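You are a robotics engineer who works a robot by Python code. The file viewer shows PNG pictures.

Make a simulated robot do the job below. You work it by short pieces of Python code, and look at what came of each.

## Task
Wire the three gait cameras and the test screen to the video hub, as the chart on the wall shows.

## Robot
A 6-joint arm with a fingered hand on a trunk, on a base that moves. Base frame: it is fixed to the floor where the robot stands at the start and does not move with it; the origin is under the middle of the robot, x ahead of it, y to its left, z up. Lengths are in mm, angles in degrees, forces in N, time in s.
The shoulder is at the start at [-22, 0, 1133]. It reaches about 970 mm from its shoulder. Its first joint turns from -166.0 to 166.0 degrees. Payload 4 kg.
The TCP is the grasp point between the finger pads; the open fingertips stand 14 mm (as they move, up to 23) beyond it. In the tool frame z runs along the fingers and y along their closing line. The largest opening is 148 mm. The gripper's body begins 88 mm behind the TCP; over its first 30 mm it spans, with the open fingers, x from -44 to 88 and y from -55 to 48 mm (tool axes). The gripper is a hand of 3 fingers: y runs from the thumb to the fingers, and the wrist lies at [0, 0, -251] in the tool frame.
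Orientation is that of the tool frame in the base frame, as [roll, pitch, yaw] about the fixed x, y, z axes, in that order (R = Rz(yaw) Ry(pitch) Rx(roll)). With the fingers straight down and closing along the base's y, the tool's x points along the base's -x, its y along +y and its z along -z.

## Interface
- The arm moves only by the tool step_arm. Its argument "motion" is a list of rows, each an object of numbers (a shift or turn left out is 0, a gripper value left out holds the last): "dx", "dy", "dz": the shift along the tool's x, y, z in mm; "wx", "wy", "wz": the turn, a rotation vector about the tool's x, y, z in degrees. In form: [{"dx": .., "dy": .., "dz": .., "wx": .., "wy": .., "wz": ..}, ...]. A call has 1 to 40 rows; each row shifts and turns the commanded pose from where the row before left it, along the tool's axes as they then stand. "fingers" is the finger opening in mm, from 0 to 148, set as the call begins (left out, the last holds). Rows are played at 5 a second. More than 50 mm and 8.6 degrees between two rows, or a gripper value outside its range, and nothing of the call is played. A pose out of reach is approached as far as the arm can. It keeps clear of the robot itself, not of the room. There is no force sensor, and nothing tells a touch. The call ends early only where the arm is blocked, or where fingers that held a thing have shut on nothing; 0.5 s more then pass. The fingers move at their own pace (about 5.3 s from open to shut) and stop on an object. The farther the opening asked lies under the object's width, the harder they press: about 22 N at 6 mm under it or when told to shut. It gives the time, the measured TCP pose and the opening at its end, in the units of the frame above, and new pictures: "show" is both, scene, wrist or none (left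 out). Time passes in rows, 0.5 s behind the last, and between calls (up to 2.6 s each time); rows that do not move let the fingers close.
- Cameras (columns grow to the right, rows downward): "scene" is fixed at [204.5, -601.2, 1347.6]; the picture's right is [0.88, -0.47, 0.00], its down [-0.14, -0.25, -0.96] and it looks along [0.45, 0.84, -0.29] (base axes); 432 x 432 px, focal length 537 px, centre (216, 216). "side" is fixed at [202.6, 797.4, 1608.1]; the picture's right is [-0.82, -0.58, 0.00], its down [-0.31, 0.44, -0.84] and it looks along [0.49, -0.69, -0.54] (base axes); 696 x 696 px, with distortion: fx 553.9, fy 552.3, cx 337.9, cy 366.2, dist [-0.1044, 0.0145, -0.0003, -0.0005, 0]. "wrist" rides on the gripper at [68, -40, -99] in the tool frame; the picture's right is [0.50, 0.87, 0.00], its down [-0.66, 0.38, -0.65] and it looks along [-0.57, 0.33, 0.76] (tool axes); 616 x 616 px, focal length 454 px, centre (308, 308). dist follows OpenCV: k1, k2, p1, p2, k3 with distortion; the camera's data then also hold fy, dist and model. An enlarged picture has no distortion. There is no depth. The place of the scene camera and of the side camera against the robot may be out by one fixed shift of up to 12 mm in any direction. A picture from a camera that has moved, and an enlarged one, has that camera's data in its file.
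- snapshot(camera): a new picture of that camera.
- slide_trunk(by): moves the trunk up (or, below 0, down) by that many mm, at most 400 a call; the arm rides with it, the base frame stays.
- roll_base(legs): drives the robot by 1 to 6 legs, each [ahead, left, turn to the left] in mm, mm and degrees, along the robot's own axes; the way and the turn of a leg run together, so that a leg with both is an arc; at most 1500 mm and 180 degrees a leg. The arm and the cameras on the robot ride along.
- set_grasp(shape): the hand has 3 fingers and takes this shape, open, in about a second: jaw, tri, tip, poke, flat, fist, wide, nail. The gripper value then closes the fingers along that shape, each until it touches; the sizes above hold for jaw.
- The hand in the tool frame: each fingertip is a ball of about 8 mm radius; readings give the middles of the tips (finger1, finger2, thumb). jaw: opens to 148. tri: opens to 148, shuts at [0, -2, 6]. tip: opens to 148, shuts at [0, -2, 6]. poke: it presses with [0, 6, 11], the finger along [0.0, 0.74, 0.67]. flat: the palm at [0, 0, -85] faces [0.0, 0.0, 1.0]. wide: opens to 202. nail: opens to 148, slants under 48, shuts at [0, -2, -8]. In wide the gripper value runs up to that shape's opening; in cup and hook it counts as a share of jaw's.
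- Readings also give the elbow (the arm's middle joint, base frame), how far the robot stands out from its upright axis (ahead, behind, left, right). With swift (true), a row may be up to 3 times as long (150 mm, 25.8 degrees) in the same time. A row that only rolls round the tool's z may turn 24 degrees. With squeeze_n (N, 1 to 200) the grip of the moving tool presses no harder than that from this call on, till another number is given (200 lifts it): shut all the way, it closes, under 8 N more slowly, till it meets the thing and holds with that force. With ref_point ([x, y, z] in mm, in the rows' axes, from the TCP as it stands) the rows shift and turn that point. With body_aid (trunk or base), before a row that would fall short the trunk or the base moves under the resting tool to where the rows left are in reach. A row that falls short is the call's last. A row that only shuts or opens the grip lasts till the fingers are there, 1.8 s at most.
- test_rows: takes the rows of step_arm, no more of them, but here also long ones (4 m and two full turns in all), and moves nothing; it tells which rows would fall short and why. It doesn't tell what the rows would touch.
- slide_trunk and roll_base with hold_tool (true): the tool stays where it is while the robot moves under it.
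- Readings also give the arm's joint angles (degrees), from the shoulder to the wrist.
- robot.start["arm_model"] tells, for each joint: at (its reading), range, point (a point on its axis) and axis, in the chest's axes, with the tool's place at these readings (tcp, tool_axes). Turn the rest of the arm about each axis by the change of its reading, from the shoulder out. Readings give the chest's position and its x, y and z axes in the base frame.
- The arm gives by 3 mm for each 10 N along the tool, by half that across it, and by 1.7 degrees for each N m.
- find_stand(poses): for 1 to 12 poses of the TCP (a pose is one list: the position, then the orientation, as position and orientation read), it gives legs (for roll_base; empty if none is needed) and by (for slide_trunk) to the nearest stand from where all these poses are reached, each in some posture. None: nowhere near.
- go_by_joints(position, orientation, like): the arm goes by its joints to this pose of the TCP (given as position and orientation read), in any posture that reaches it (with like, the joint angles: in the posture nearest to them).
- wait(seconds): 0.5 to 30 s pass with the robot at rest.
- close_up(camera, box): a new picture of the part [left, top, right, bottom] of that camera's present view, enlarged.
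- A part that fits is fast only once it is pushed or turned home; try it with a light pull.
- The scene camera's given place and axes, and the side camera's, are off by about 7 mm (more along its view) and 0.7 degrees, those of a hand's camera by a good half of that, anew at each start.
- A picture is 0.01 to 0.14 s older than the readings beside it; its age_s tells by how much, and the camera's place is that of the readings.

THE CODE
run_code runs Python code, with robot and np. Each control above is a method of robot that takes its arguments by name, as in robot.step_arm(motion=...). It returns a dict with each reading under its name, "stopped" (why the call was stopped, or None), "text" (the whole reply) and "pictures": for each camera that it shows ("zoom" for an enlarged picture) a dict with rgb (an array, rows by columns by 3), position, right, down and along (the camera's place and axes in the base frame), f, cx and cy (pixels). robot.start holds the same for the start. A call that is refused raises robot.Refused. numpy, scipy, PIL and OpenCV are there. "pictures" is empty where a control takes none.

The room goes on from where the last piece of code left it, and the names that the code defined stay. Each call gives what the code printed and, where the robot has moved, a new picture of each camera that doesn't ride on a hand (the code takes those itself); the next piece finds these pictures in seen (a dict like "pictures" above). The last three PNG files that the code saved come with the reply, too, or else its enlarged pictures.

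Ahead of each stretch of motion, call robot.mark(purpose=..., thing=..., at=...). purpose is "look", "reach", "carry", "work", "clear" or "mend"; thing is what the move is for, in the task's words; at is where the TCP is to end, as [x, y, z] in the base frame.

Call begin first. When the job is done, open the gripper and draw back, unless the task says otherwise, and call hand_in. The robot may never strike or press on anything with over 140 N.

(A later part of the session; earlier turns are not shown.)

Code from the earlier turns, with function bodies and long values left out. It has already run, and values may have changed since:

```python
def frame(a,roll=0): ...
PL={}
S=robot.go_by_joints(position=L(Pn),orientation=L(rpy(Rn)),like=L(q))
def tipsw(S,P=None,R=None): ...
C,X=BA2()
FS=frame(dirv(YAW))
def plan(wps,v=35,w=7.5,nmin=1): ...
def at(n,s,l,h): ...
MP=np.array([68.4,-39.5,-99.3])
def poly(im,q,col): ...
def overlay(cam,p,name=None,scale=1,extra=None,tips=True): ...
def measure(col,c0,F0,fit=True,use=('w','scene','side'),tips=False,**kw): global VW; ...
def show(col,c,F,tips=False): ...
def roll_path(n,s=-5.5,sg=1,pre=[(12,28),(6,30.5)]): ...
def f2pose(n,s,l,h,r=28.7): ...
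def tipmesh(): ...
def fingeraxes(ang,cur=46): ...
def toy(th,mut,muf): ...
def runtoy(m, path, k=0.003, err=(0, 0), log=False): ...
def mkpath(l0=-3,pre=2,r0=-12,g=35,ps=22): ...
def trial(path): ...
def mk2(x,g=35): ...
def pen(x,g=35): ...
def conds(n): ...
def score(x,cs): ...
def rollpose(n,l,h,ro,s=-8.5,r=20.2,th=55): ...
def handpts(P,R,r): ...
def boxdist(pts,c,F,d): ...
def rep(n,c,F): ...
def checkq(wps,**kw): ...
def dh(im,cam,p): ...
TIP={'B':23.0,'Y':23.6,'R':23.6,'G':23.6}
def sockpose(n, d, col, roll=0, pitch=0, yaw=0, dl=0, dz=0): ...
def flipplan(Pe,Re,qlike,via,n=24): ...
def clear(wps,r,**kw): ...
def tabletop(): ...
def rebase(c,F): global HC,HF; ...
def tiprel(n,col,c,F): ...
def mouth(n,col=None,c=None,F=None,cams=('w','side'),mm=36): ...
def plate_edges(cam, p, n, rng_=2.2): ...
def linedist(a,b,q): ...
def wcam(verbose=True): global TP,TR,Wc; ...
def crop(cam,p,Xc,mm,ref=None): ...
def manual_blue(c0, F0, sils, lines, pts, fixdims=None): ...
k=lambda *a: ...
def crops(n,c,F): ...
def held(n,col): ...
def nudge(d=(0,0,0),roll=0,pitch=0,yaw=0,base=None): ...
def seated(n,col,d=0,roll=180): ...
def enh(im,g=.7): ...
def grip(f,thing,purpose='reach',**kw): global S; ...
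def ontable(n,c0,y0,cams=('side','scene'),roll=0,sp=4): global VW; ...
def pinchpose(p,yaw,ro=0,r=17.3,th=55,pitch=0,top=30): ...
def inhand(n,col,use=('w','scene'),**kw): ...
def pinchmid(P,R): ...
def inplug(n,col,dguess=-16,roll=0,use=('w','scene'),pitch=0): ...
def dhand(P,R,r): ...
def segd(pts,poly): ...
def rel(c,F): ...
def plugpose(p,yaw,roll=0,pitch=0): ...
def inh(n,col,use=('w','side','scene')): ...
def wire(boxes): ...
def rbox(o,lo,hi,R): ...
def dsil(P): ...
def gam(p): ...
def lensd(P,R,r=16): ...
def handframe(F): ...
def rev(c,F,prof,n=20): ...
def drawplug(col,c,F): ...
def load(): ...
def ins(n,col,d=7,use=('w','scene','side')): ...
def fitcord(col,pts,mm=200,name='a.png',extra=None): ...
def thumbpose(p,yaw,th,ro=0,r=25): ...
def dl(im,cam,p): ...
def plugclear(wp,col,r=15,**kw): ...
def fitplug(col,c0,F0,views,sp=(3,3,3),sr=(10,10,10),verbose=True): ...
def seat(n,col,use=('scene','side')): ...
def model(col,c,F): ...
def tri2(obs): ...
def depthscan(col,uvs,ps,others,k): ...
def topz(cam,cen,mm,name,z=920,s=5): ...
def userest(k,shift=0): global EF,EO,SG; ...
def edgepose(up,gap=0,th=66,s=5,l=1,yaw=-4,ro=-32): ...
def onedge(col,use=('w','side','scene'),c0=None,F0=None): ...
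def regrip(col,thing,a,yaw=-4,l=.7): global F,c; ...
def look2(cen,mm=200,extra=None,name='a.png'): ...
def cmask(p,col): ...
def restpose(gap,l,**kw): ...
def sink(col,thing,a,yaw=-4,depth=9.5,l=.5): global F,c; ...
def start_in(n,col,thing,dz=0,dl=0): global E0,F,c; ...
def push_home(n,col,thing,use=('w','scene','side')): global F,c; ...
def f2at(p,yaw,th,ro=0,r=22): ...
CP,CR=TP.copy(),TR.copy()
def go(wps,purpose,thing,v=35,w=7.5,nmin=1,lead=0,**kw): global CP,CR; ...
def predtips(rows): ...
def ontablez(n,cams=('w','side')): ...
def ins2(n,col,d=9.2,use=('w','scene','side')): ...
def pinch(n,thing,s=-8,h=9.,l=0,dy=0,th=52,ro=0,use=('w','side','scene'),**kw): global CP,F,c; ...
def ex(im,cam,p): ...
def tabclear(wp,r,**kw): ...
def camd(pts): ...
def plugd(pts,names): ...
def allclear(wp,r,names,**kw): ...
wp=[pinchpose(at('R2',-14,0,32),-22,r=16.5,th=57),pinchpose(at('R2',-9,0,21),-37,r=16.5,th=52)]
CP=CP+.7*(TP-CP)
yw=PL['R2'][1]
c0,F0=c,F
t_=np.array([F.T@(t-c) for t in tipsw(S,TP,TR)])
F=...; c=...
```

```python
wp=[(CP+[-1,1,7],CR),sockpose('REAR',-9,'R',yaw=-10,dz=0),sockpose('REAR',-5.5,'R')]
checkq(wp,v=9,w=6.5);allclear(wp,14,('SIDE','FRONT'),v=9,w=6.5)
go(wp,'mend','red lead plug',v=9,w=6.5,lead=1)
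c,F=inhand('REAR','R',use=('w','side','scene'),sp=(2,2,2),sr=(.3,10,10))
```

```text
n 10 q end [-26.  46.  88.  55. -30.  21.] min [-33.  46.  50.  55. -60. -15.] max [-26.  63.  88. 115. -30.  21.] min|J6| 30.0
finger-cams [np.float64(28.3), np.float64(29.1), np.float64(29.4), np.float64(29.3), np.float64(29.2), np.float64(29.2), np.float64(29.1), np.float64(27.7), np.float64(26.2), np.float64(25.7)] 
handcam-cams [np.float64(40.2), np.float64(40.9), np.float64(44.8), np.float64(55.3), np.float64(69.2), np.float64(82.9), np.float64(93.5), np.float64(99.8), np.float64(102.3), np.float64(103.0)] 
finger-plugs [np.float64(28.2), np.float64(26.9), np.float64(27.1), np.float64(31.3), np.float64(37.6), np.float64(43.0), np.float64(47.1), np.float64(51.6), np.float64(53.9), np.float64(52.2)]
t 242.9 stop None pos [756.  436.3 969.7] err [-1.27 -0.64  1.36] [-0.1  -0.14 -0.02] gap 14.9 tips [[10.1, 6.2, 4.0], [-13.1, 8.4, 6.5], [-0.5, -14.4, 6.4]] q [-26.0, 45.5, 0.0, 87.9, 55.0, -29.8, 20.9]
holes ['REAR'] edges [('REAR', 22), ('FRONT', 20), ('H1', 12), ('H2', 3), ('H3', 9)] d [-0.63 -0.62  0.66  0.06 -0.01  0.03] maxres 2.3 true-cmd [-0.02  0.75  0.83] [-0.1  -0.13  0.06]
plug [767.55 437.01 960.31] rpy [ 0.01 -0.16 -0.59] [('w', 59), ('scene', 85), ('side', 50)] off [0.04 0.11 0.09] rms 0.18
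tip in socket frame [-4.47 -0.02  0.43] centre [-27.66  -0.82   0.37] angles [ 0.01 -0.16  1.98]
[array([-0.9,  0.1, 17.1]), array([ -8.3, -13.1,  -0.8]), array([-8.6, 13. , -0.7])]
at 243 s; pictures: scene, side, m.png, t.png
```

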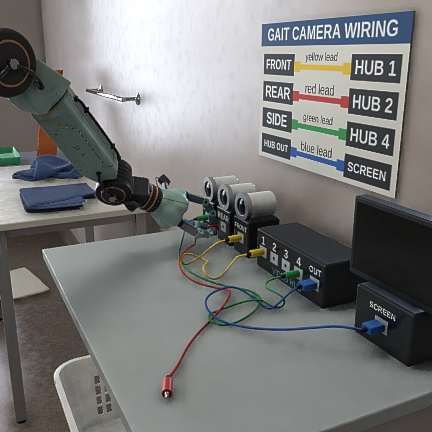

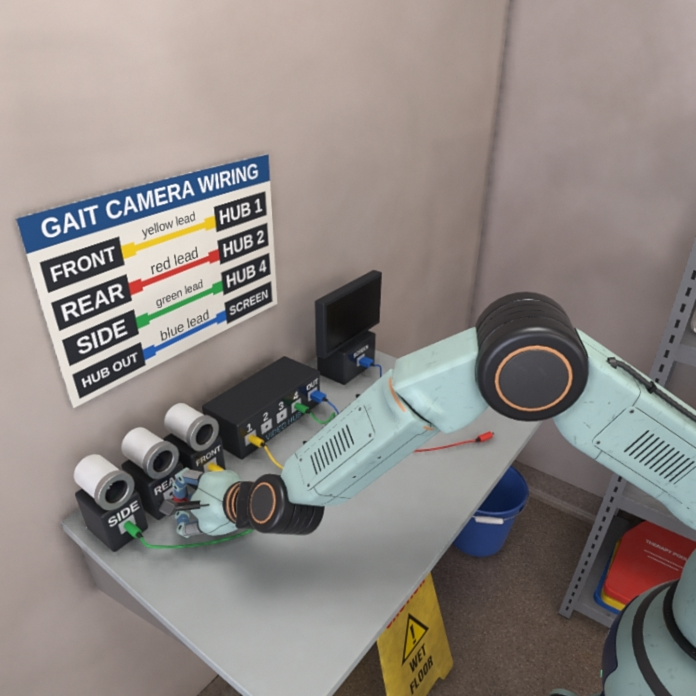

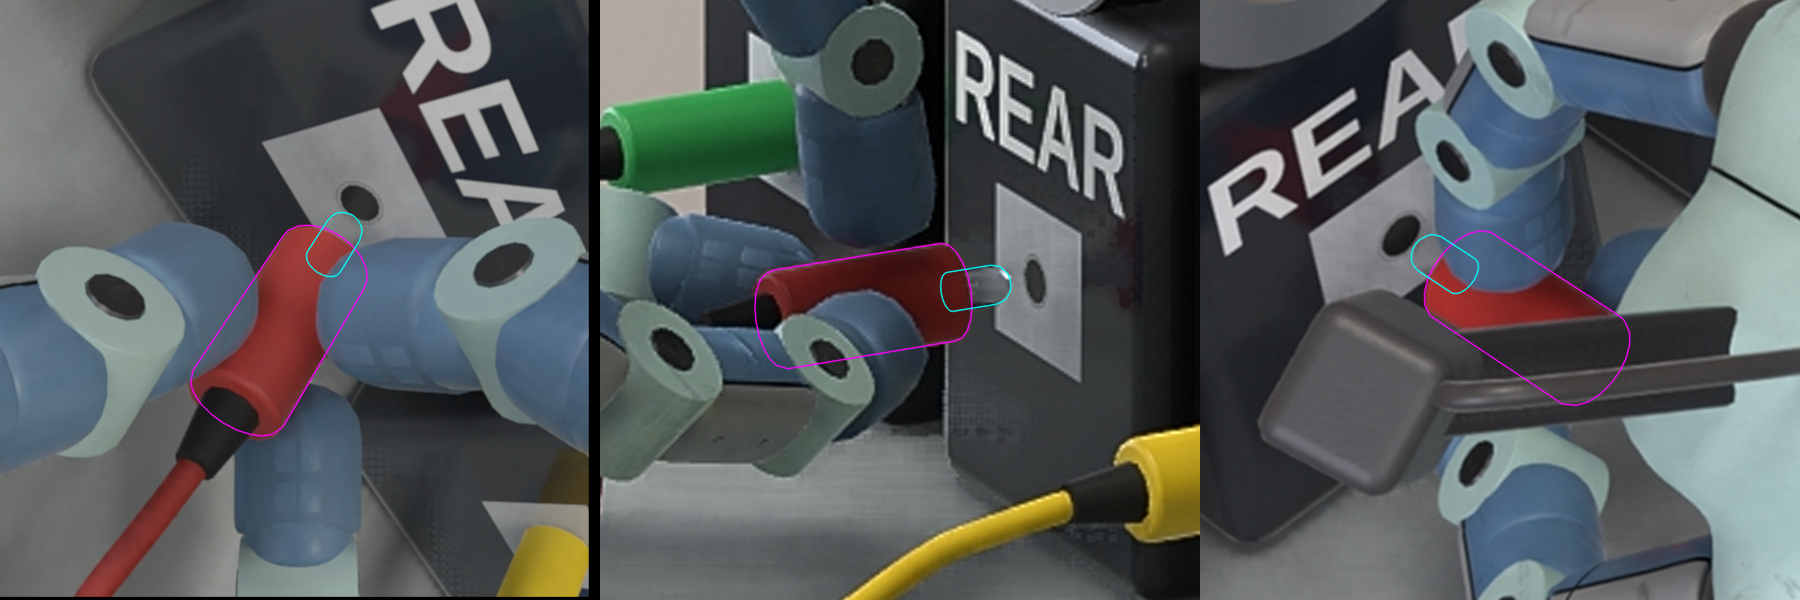

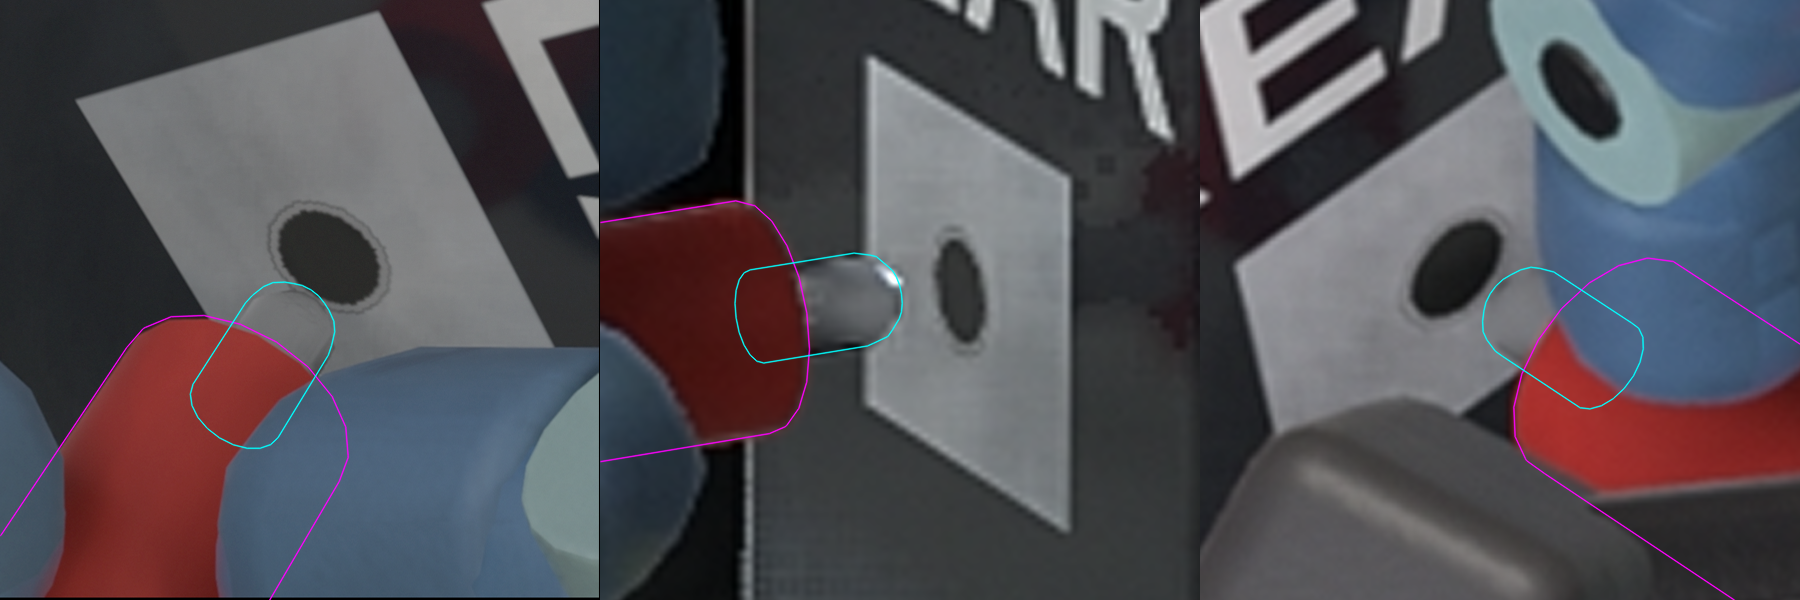

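```python
rebase(c,frame(F[:,0],0));E0=TP-CP
go([sockpose('REAR',-1.5,'R',yaw=.5,dz=0),sockpose('REAR',4.5,'R',yaw=.5,dz=-.1)],'work','red lead plug',v=3,w=3)
c,F=inhand('REAR','R',use=('w','side','scene'),sp=(3,1,1),sr=(.3,6,6));load();mouth('REAR',cams=('w','scene','side'),mm=26)
```

```text
t 244.1 stop None pos [764.6 438.7 966.4] err [-1.67  1.27 -1.5 ] [-0.08  0.03  0.16] gap 14.8 tips [[10.1, 6.2, 4.0], [-12.8, 7.3, 6.7], [-0.5, -14.4, 6.4]] q [-26.1, 46.7, 0.0, 85.2, 59.4, -29.5, 17.2]
holes [] edges [('REAR', 16), ('FRONT', 21), ('H1', 8), ('H3', 5)] d [ 0.03 -0.78  0.66 -0.03 -0.    0.07] maxres 2.3 true-cmd [-1.1   1.02 -0.12] [ 0.02 -0.08  0.22]
plug [774.21 437.74 959.33] rpy [ 0.   -0.36 -2.19] [('w', 53), ('scene', 68), ('side', 43)] off [0.01 0.06 0.18] rms 0.15
tip in socket frame [ 2.17  0.35 -0.46] centre [-21.03   0.2   -0.61] angles [ 0.   -0.36  0.38]
[array([ 0.5, -0.1, 16.7]), array([ -7. , -12.2,  -1.5]), array([-7.4, 12.8, -1.1])]
arm deflection (socket frame) [-1.1   0.22 -0.96] plug moved in hand [-1.24  0.18  0.45]
at 244 s; pictures: scene, side, m.png, t.png
```

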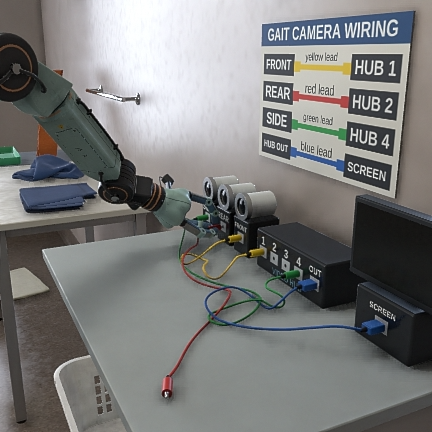

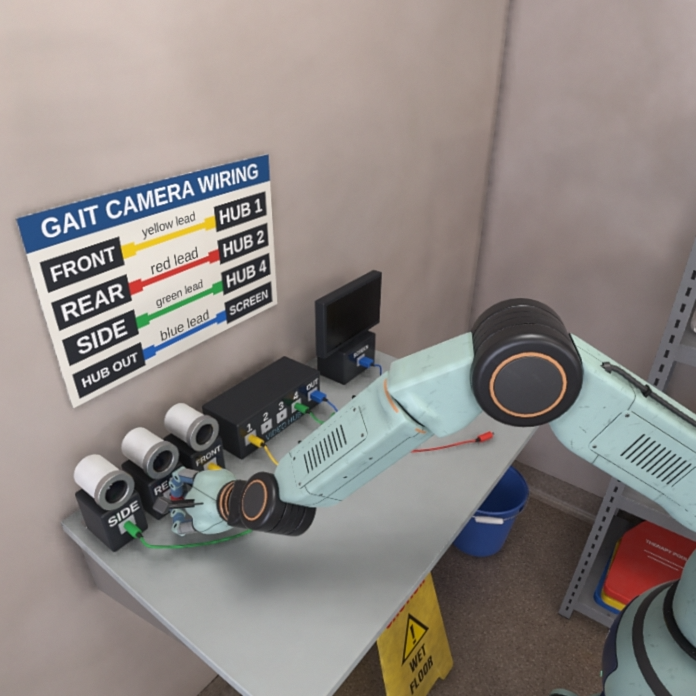

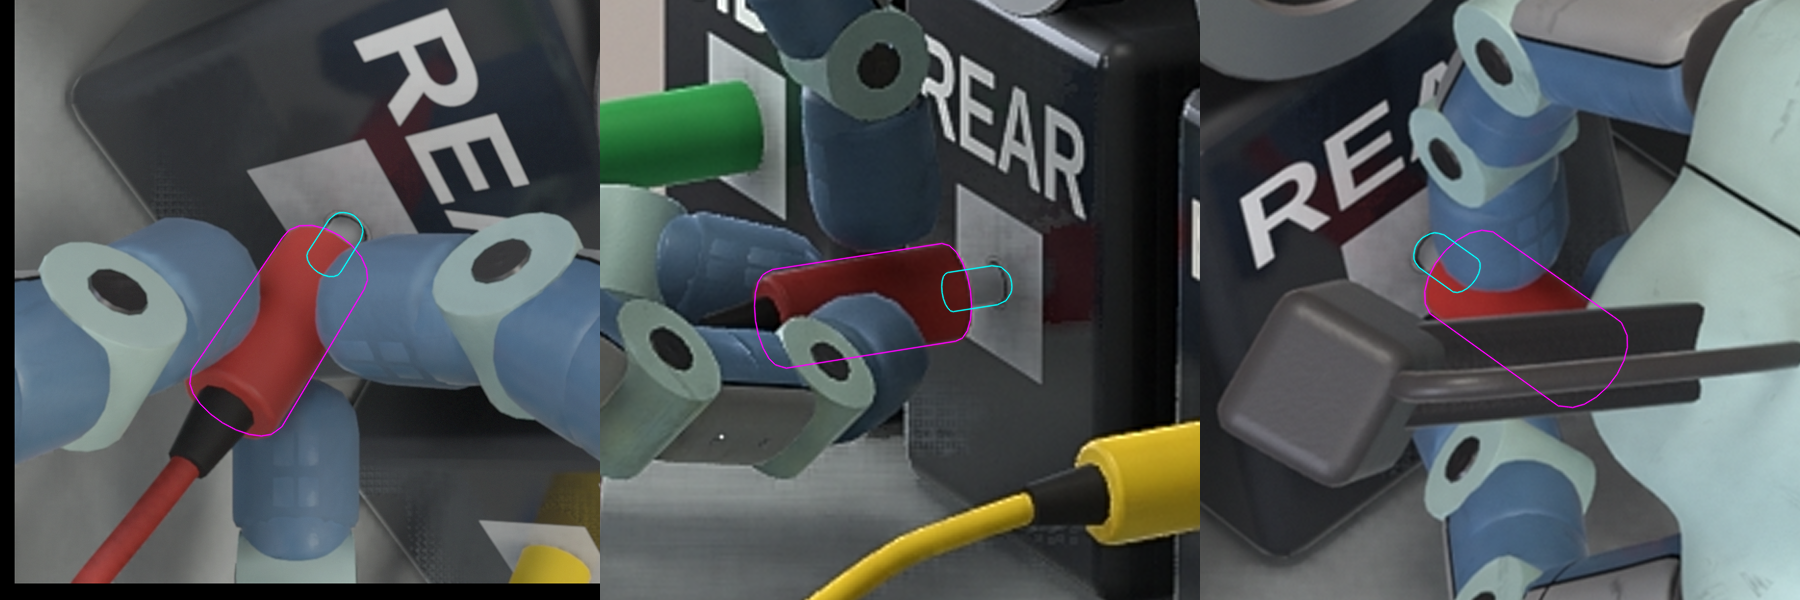

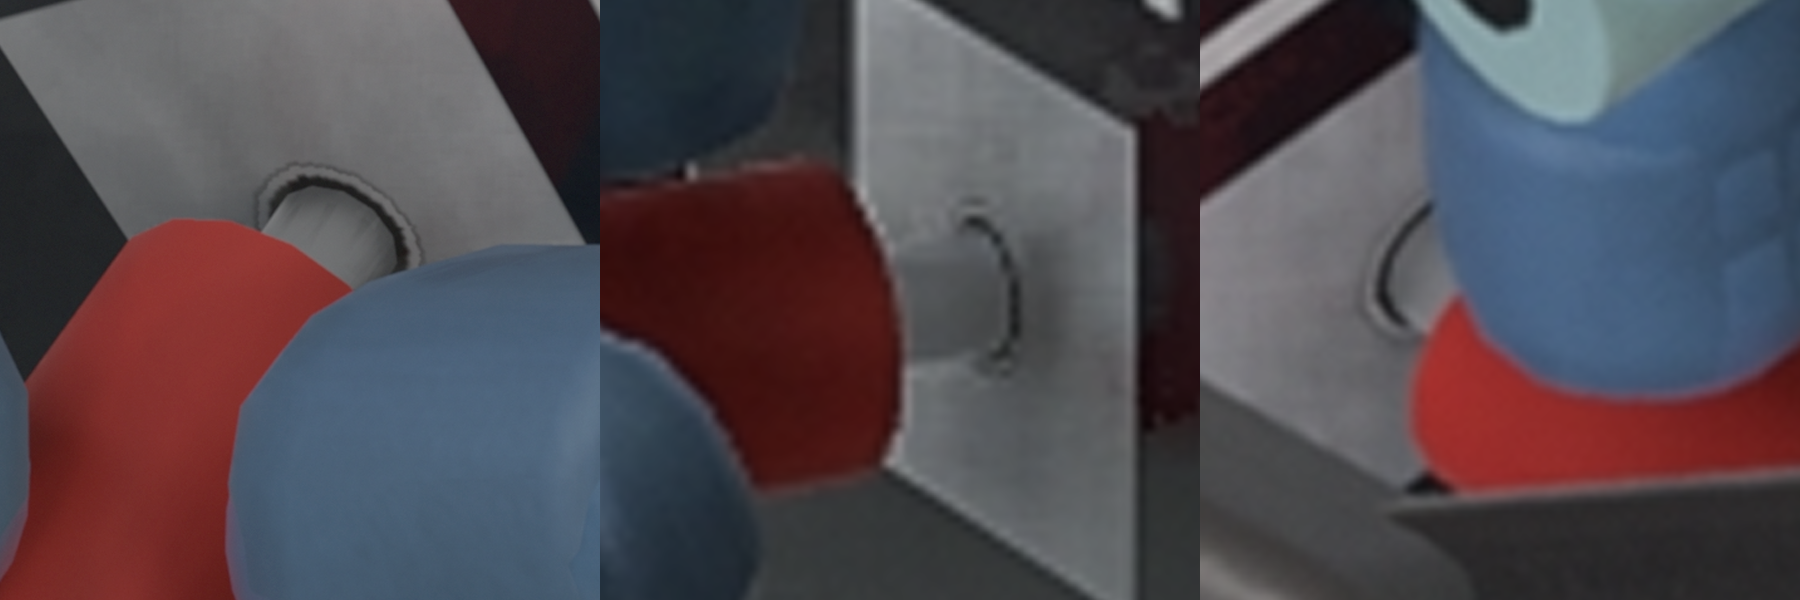

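```python
go([nudge((6,-.1,.4))],'work','red lead plug',v=2.5,lead=1,fingers=12,squeeze_n=10)
c,F=measure('R',X['REAR']+(5-TIP['R'])*FS[:,0],FS,use=('w','side','scene'),sp=(4,.5,.5),sr=(.3,4,4));tiprel('REAR','R',c,F);rel(c,F);load();mouth('REAR',cams=('w','scene','side'),mm=26)
```

```text
t 245.2 stop None pos [767.9 437.8 969.4] err [-4.36  0.74  1.1 ] [0.09 0.05 0.11] gap 15.1 tips [[6.4, 3.9, 1.9], [-11.8, 8.4, 5.0], [0.0, -14.7, 4.9]] q [-26.0, 47.1, 0.0, 84.2, 60.3, -29.1, 16.2]
holes [] edges [('REAR', 16), ('FRONT', 21), ('H1', 9), ('H3', 3)] d [ 1.03 -0.08  1.22  0.09 -0.02  0.07] maxres 2.0 true-cmd [-3.87  1.51  0.37] [ 0.08 -0.    0.15]
plug [776.72 437.94 960.24] rpy [-0.03  1.13 -3.98] [('w', 44), ('scene', 51), ('side', 33)] off [-0.03  0.01  0.11] rms 0.14
tip in socket frame [ 4.65 -0.05 -0.15] centre [-18.54   0.52   0.3 ] angles [-0.03  1.13 -1.41]
tips on plug [array([-3.2, -0.1, 13.9]), array([ -6.6, -12.9,   0.3]), array([-8.3, 13. , -0.3])] h [54.2, 40.7, 40.1] r [ 7.5 14.5 14.7]
arm deflection (socket frame) [-3.88  0.58 -0.47] plug moved in hand [-1.96  0.24  0.47]
at 245 s; pictures: scene, side, m.png, t.png
```

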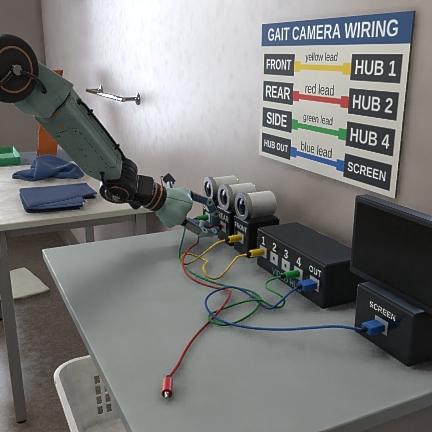

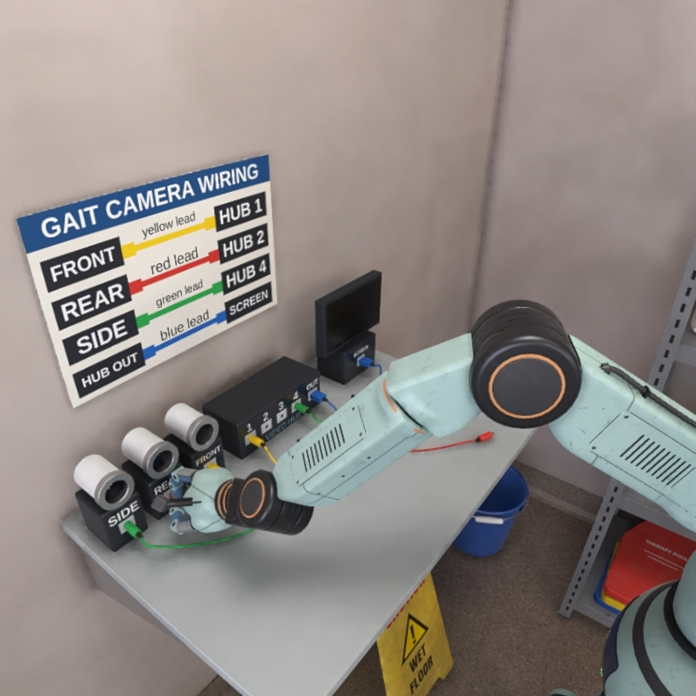

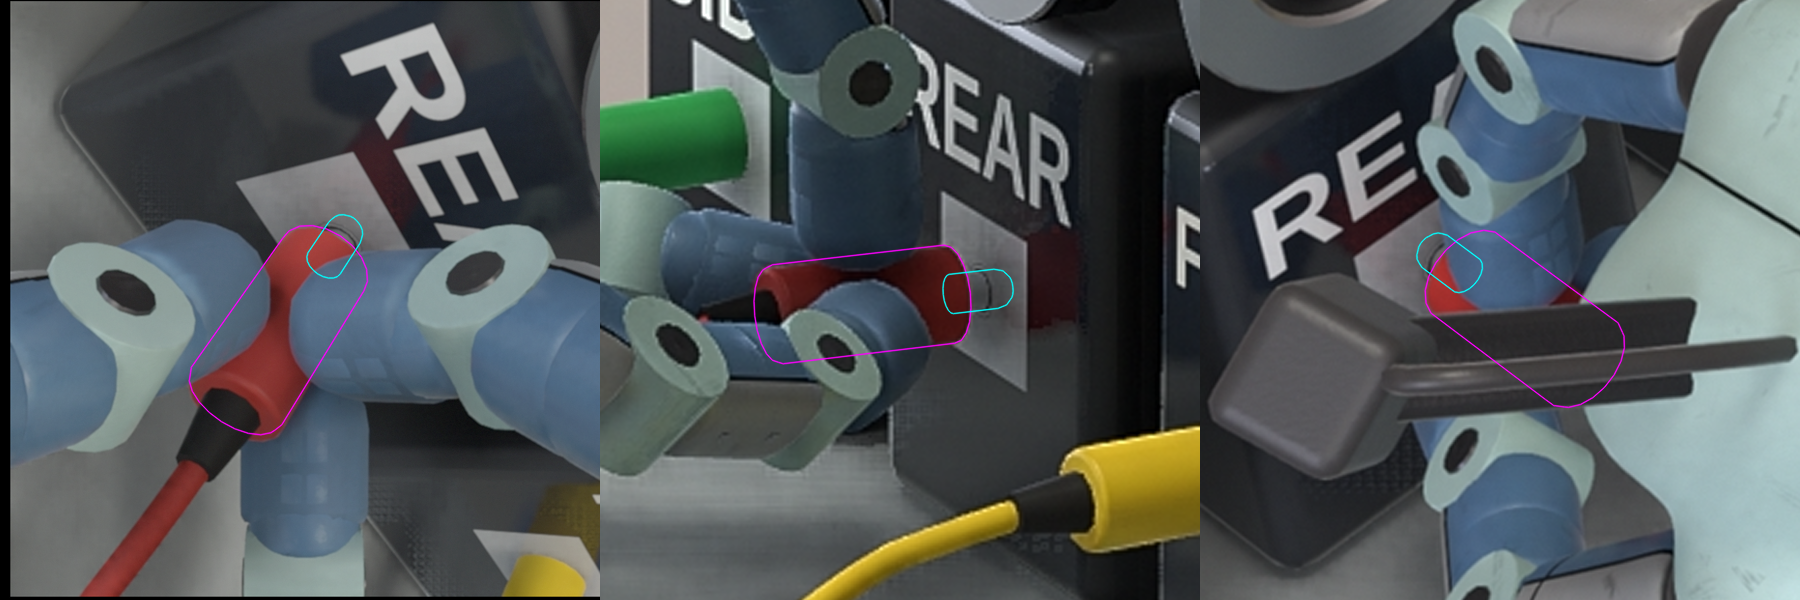

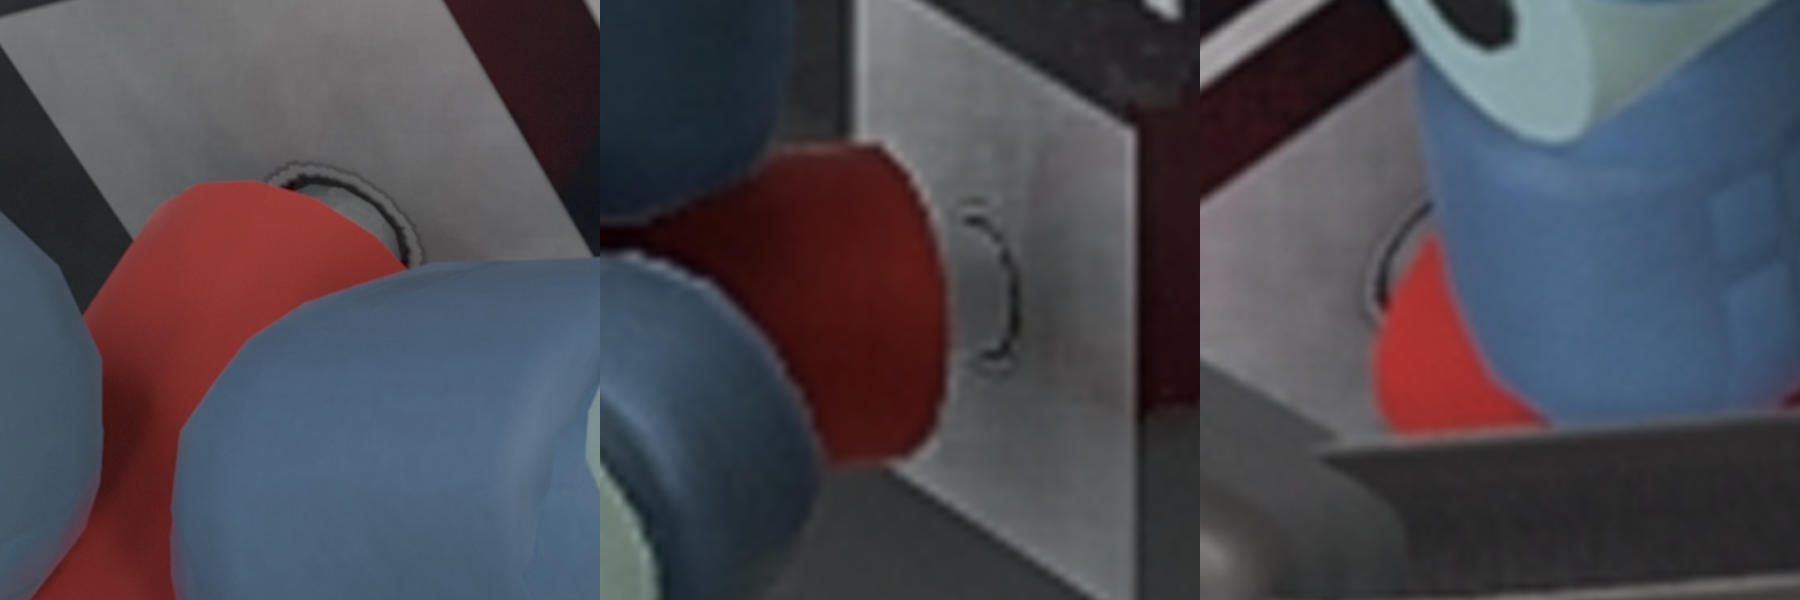

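```python
go([nudge((7.5,-.6,-1.3))],'work','red lead plug',v=3)
c,F=measure('R',X['REAR']+(8.5-TIP['R'])*FS[:,0],FS,use=('w','side','scene'),sp=(4,.3,.3),sr=(.3,2,2));tiprel('REAR','R',c,F);rel(c,F);load();mouth('REAR','R',c,F,cams=('w','scene','side'))
```

```text
t 246.2 stop None pos [774.7 437.8 969.2] err [-5.02  1.68  2.2 ] [0.09 0.05 0.21] gap 15.1 tips [[5.6, 2.3, 1.4], [-13.0, 6.9, 4.9], [0.0, -14.7, 4.9]] q [-25.6, 47.8, 0.0, 82.7, 60.9, -28.4, 15.2]
holes [] edges [('REAR', 9), ('FRONT', 21), ('H1', 6), ('H3', 8)] d [ 1.13  0.12  0.26 -0.06  0.05  0.05] maxres 1.9 true-cmd [-4.84  1.65  1.88] [ 0.1  -0.03  0.24]
plug [782.19 437.4  959.74] rpy [ 0.   -0.12 -3.03] [('w', 42), ('scene', 50), ('side', 29)] off [-0.01 -0.03  0.13] rms 0.15
tip in socket frame [10.16  0.03 -0.15] centre [-13.04   0.22  -0.2 ] angles [ 0.   -0.12 -0.46]
tips on plug [array([-3.1,  0.8, 13.6]), array([ -6.8, -12.3,  -0.3]), array([-7. , 12.9,  0.6])] h [53.4, 39.4, 40.3] r [ 6.1 14.7 14.7]
arm deflection (socket frame) [-4.86  0.68  1.05] plug moved in hand [-2.99  0.45 -0.25]
at 246 s; pictures: scene, side, m.png, t.png
```

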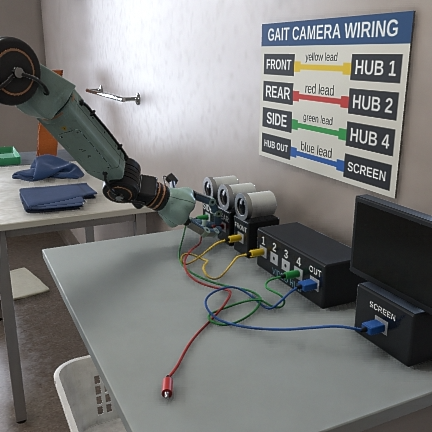

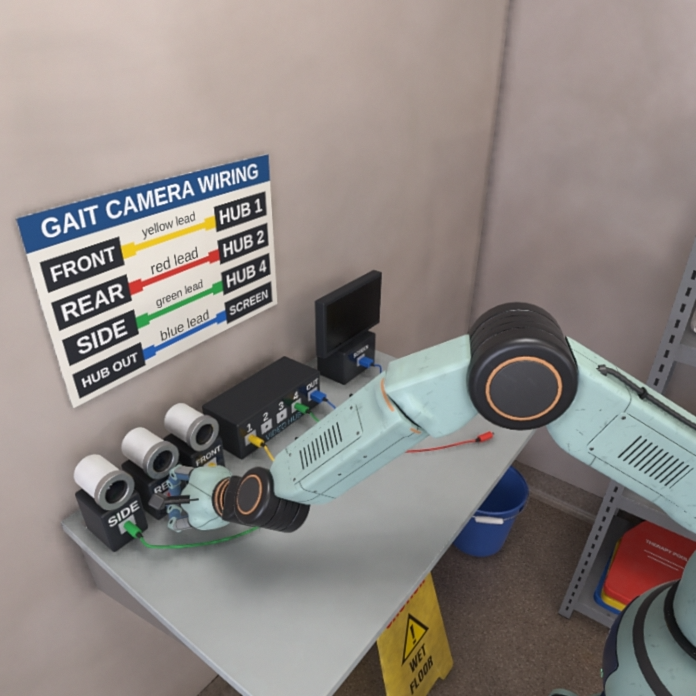

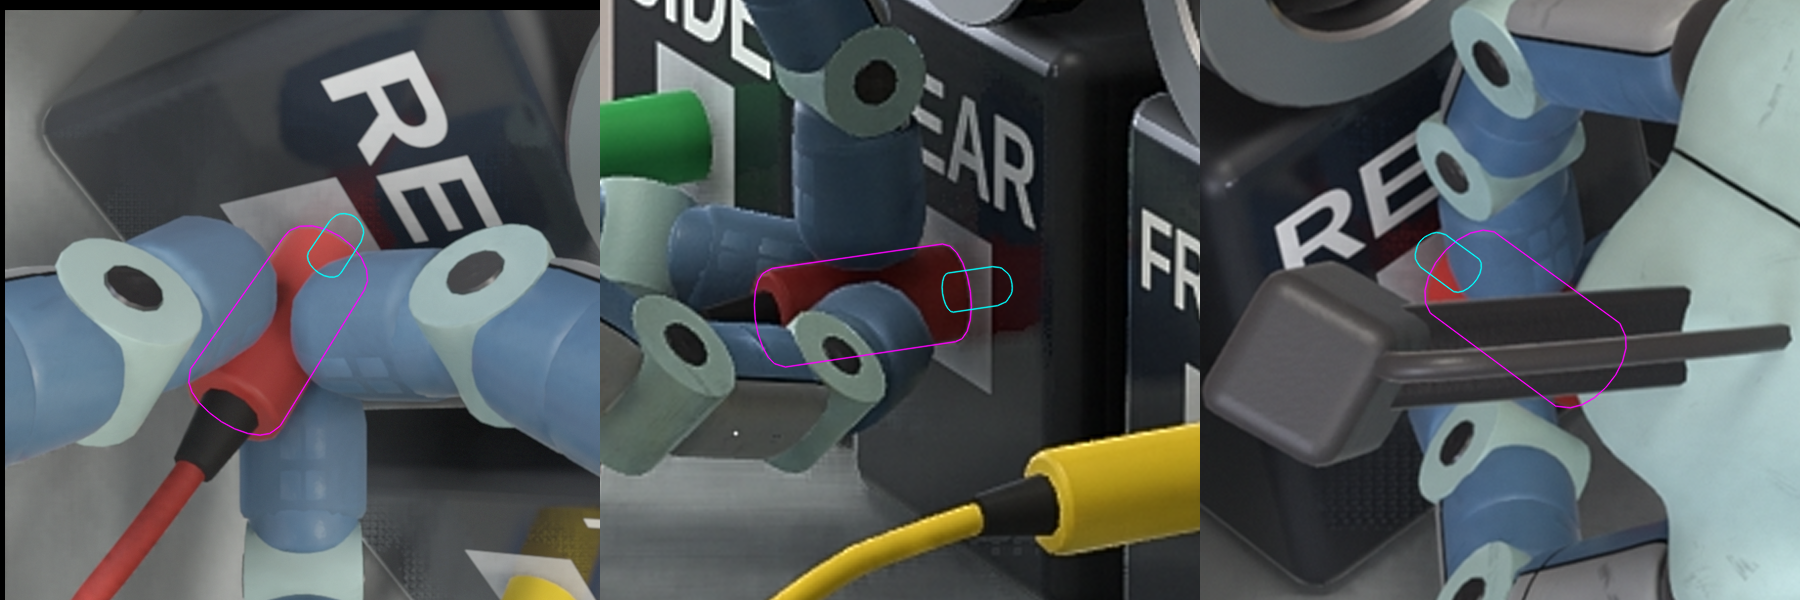

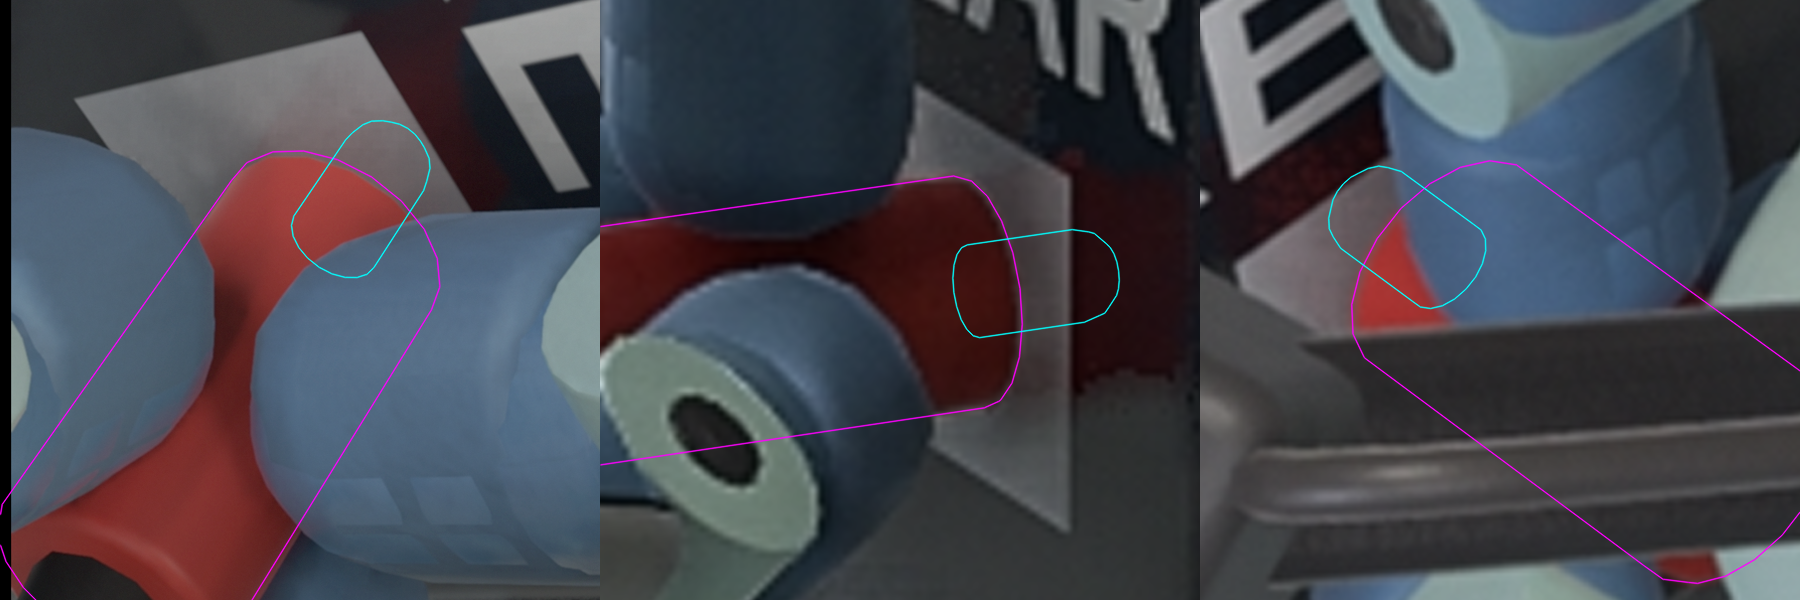

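```python
go([nudge((-7.3,.3,.6))],'work','red lead plug',v=3)
c,F=measure('R',X['REAR']+(9.8-TIP['R'])*FS[:,0],FS,use=('w','side','scene'),sp=(4,.3,.3),sr=(.3,2,2));tiprel('REAR','R',c,F);rel(c,F);load();mouth('REAR','R',c,F,cams=('w','scene','side'))
for n,col in (('SIDE','G'),('FRONT','Y'),('H1','Y'),('H4','G')):
    try: seat(n,col)
    except Exception as e: print(n,'hidden')
```

```text
t 247.1 stop None pos [773.1 436.7 968. ] err [ 0.66 -0.05  0.4 ] [0.04 0.01 0.13] gap 14.5 tips [[6.1, 3.9, 2.9], [-11.7, 7.1, 6.6], [0.0, -14.7, 4.9]] q [-25.8, 47.4, 0.0, 83.6, 60.1, -28.9, 16.2]
holes [] edges [('REAR', 12), ('FRONT', 21), ('H1', 8), ('H3', 7)] d [-0.64  0.52  0.6  -0.07 -0.06 -0.01] maxres 1.1 true-cmd [1.06 0.54 0.76] [ 0.1  -0.03  0.08]
plug [782.3  437.03 959.71] rpy [ 0.01 -0.35 -2.18] [('w', 48), ('scene', 52), ('side', 33)] off [-0.05 -0.04  0.11] rms 0.13
tip in socket frame [10.28  0.02 -0.09] centre [-12.92  -0.14  -0.23] angles [ 0.01 -0.35  0.39]
tips on plug [array([-2.6, -0.5, 13.4]), array([ -6.4, -11.9,  -0.6]), array([-8.3, 12.8,  0.1])] h [53.1, 39.1, 39.8] r [ 7.2 13.7 14.7]
arm deflection (socket frame) [ 1.08 -0.17 -0.08] plug moved in hand [-1.5   0.63  0.25]
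SIDE centre [-14.33   0.54  -0.01]
FRONT centre [-13.68   0.02  -0.07]
H1 centre [-14.3    0.07  -0.  ]
H4 centre [-13.69   0.26   0.03]
at 247 s; pictures: scene, side, m.png, t.png
```

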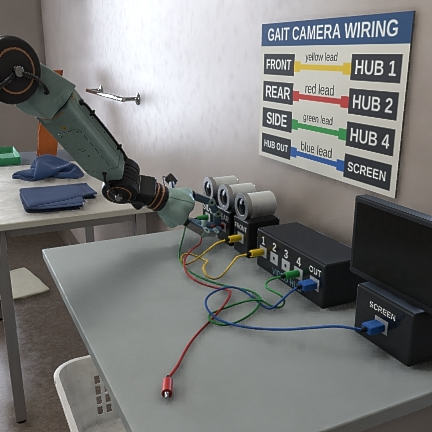

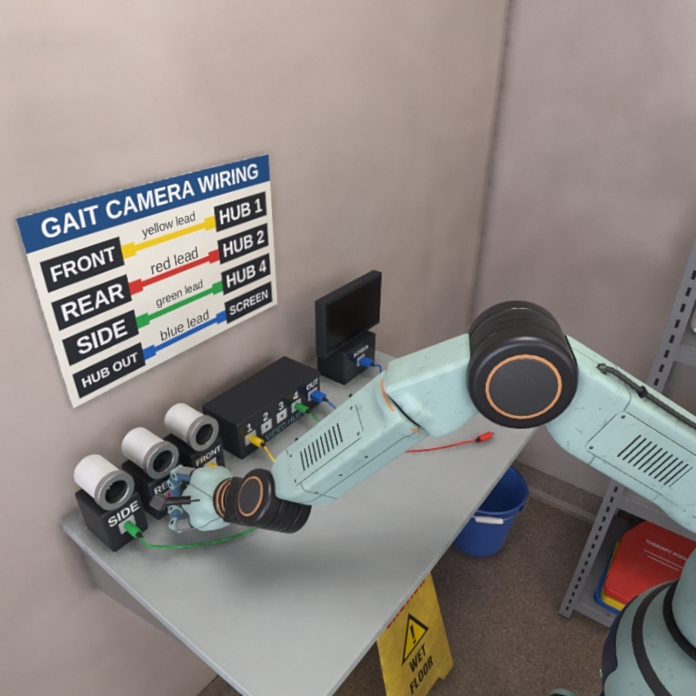

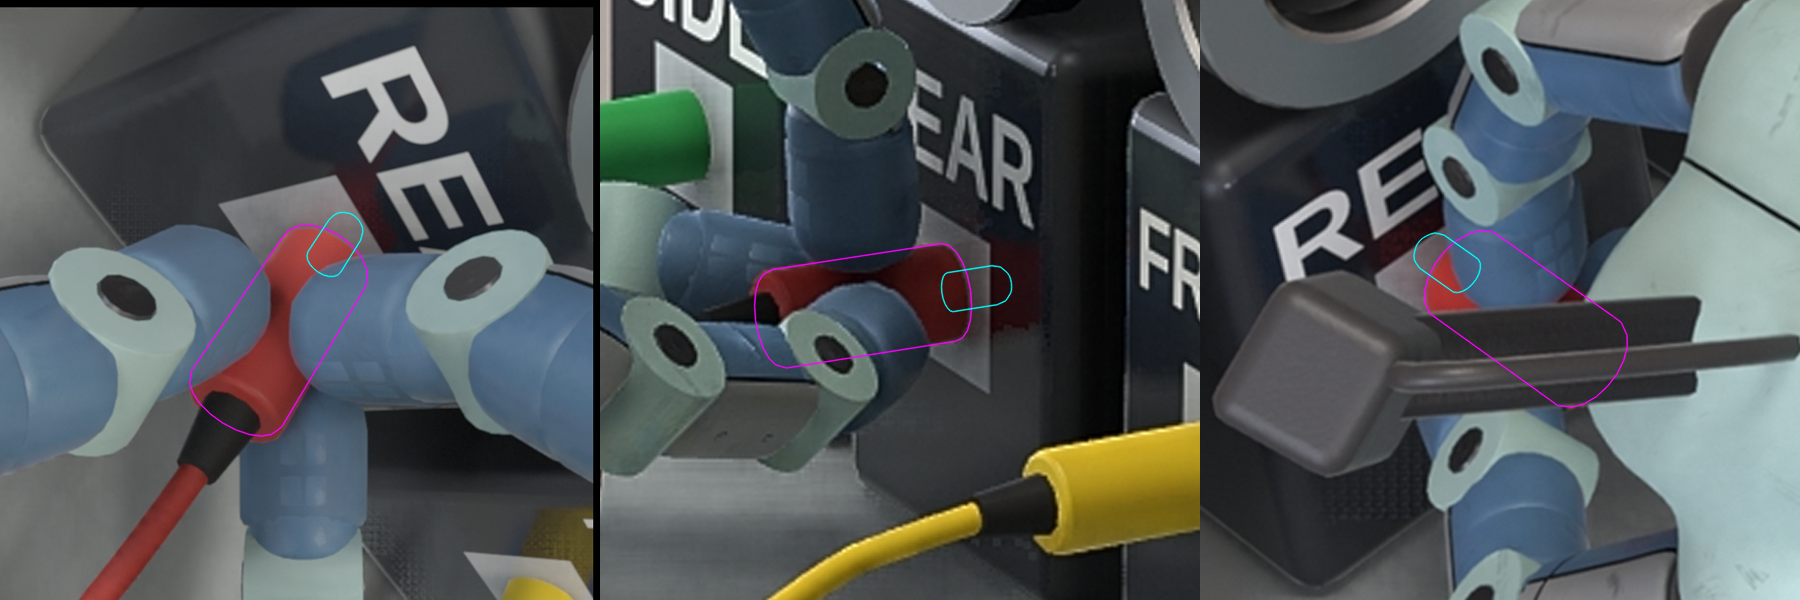

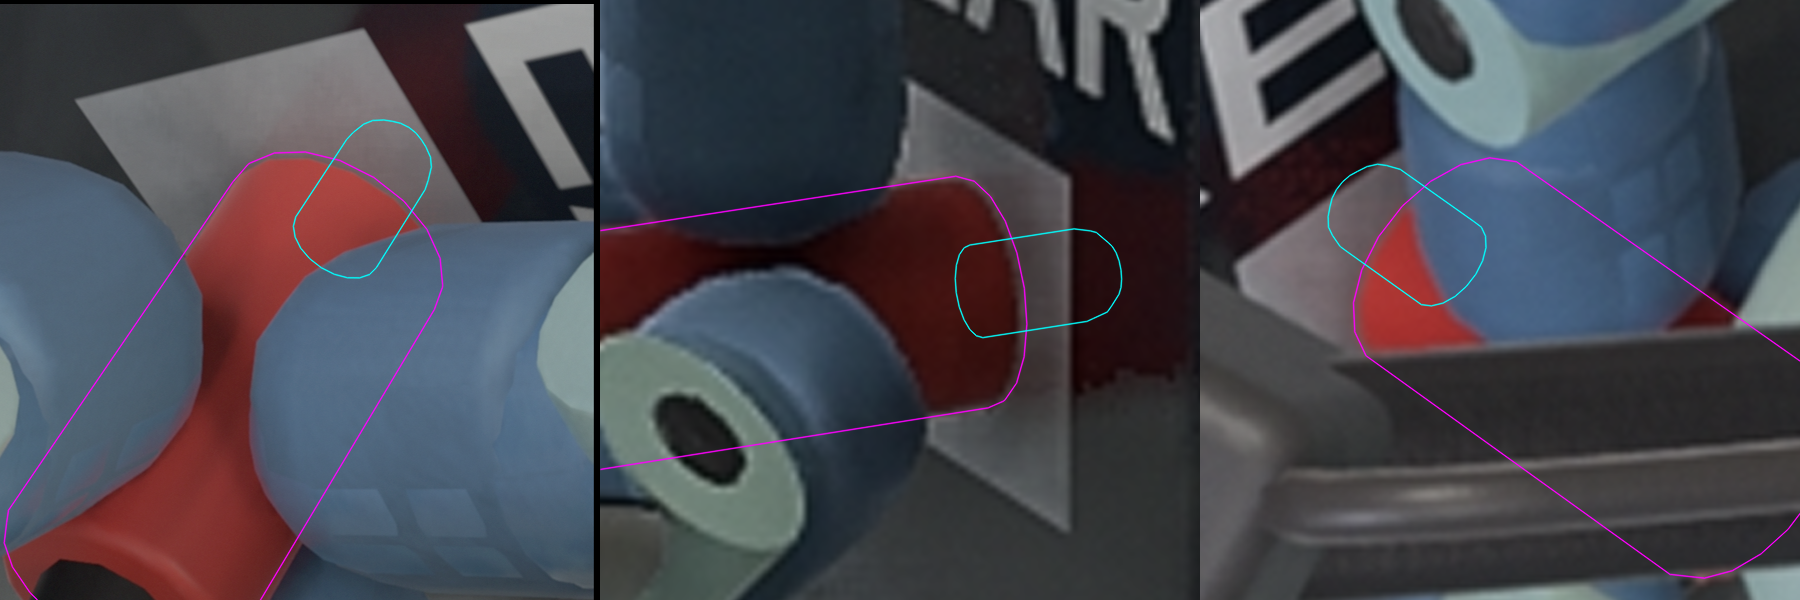

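```python
c1,F1=ontable('R1',PL['R1'][0],PL['R1'][1],sp=6);yw=PL['R1'][1]
wp=[nudge((-4,0,7)),nudge((-22,0,38),0,3,-5),pinchpose((640,230,1020),-58,r=16.5,th=56),pinchpose(at('R1',-16,8,58),yw+8,r=16.5,th=52),pinchpose(at('R1',-8,0,19),yw,r=16.5,th=52)]
checkq(wp,v=36,w=7);allclear(wp[:3],19,('SIDE','FRONT','H1'),v=36,w=7)
go(wp,'reach','red lead plug',v=36,w=7,lead=3,fingers=23.5)
wcam();c,F=ontable('R1',PL['R1'][0],PL['R1'][1],cams=('w','side','scene'));rel(c,F);tabletop()
```

```text
plug [449.32 -36.37 926.25] rpy [   0.      0.36 -115.45] [('side', 194), ('scene', 254)] off [0.43 0.09] rms 0.17
n 21 q end [  4.  38. 102. 128. -68.  27.] min [-31.  28.  85.  61. -68.  -2.] max [  4.  46. 108. 128. -29.  27.] min|J6| 29.0
finger-cams [np.float64(11.1), np.float64(17.4), np.float64(32.1), np.float64(46.4), np.float64(60.4), np.float64(74.6), np.float64(87.4), np.float64(100.3), np.float64(114.5), np.float64(127.4), np.float64(137.6), np.float64(140.3)] 
handcam-cams [np.float64(89.1), np.float64(97.0), np.float64(106.9), np.float64(115.3), np.float64(122.9), np.float64(130.7), np.float64(131.2), np.float64(132.5), np.float64(137.9), np.float64(134.0), np.float64(136.1), np.float64(137.8)] 
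finger-plugs [np.float64(46.2), np.float64(54.7), np.float64(66.2), np.float64(74.0), np.float64(76.1), np.float64(80.3), np.float64(82.2), np.float64(85.4), np.float64(99.1), np.float64(103.5), np.float64(106.9), np.float64(107.9)]
t 252.9 stop None pos [451.6 -28.7 949.4] err [-1.01  0.77  0.2 ] [-0.2   0.08 -0.13] gap 21.8 tips [[16.5, 8.8, 5.9], [-16.8, 9.6, 5.2], [0.5, -18.6, 6.0]] q [4.2, 37.7, 0.0, 102.1, 128.4, -68.8, 26.7]
holes [] edges [] d [ 0.42 -0.52  0.08 -0.01 -0.03  0.02] maxres 1.1 true-cmd [-0.81  1.41  0.04] [-0.26  0.14 -0.06]
plug [449.27 -36.44 926.51] rpy [   0.01    1.16 -115.6 ] [('w', 35), ('side', 116), ('scene', 254)] off [0.19 0.34 0.11] rms 0.21
tips on plug [array([ 6.8, -0.7, 34. ]), array([-10.7, -18.1,  11.6]), array([-9.6, 15. , 11.8])] h [40.4, 18.3, 18.5] r [18.7 19.3 18.6]
at 253 s; pictures: scene, side, m.png, t.png
```

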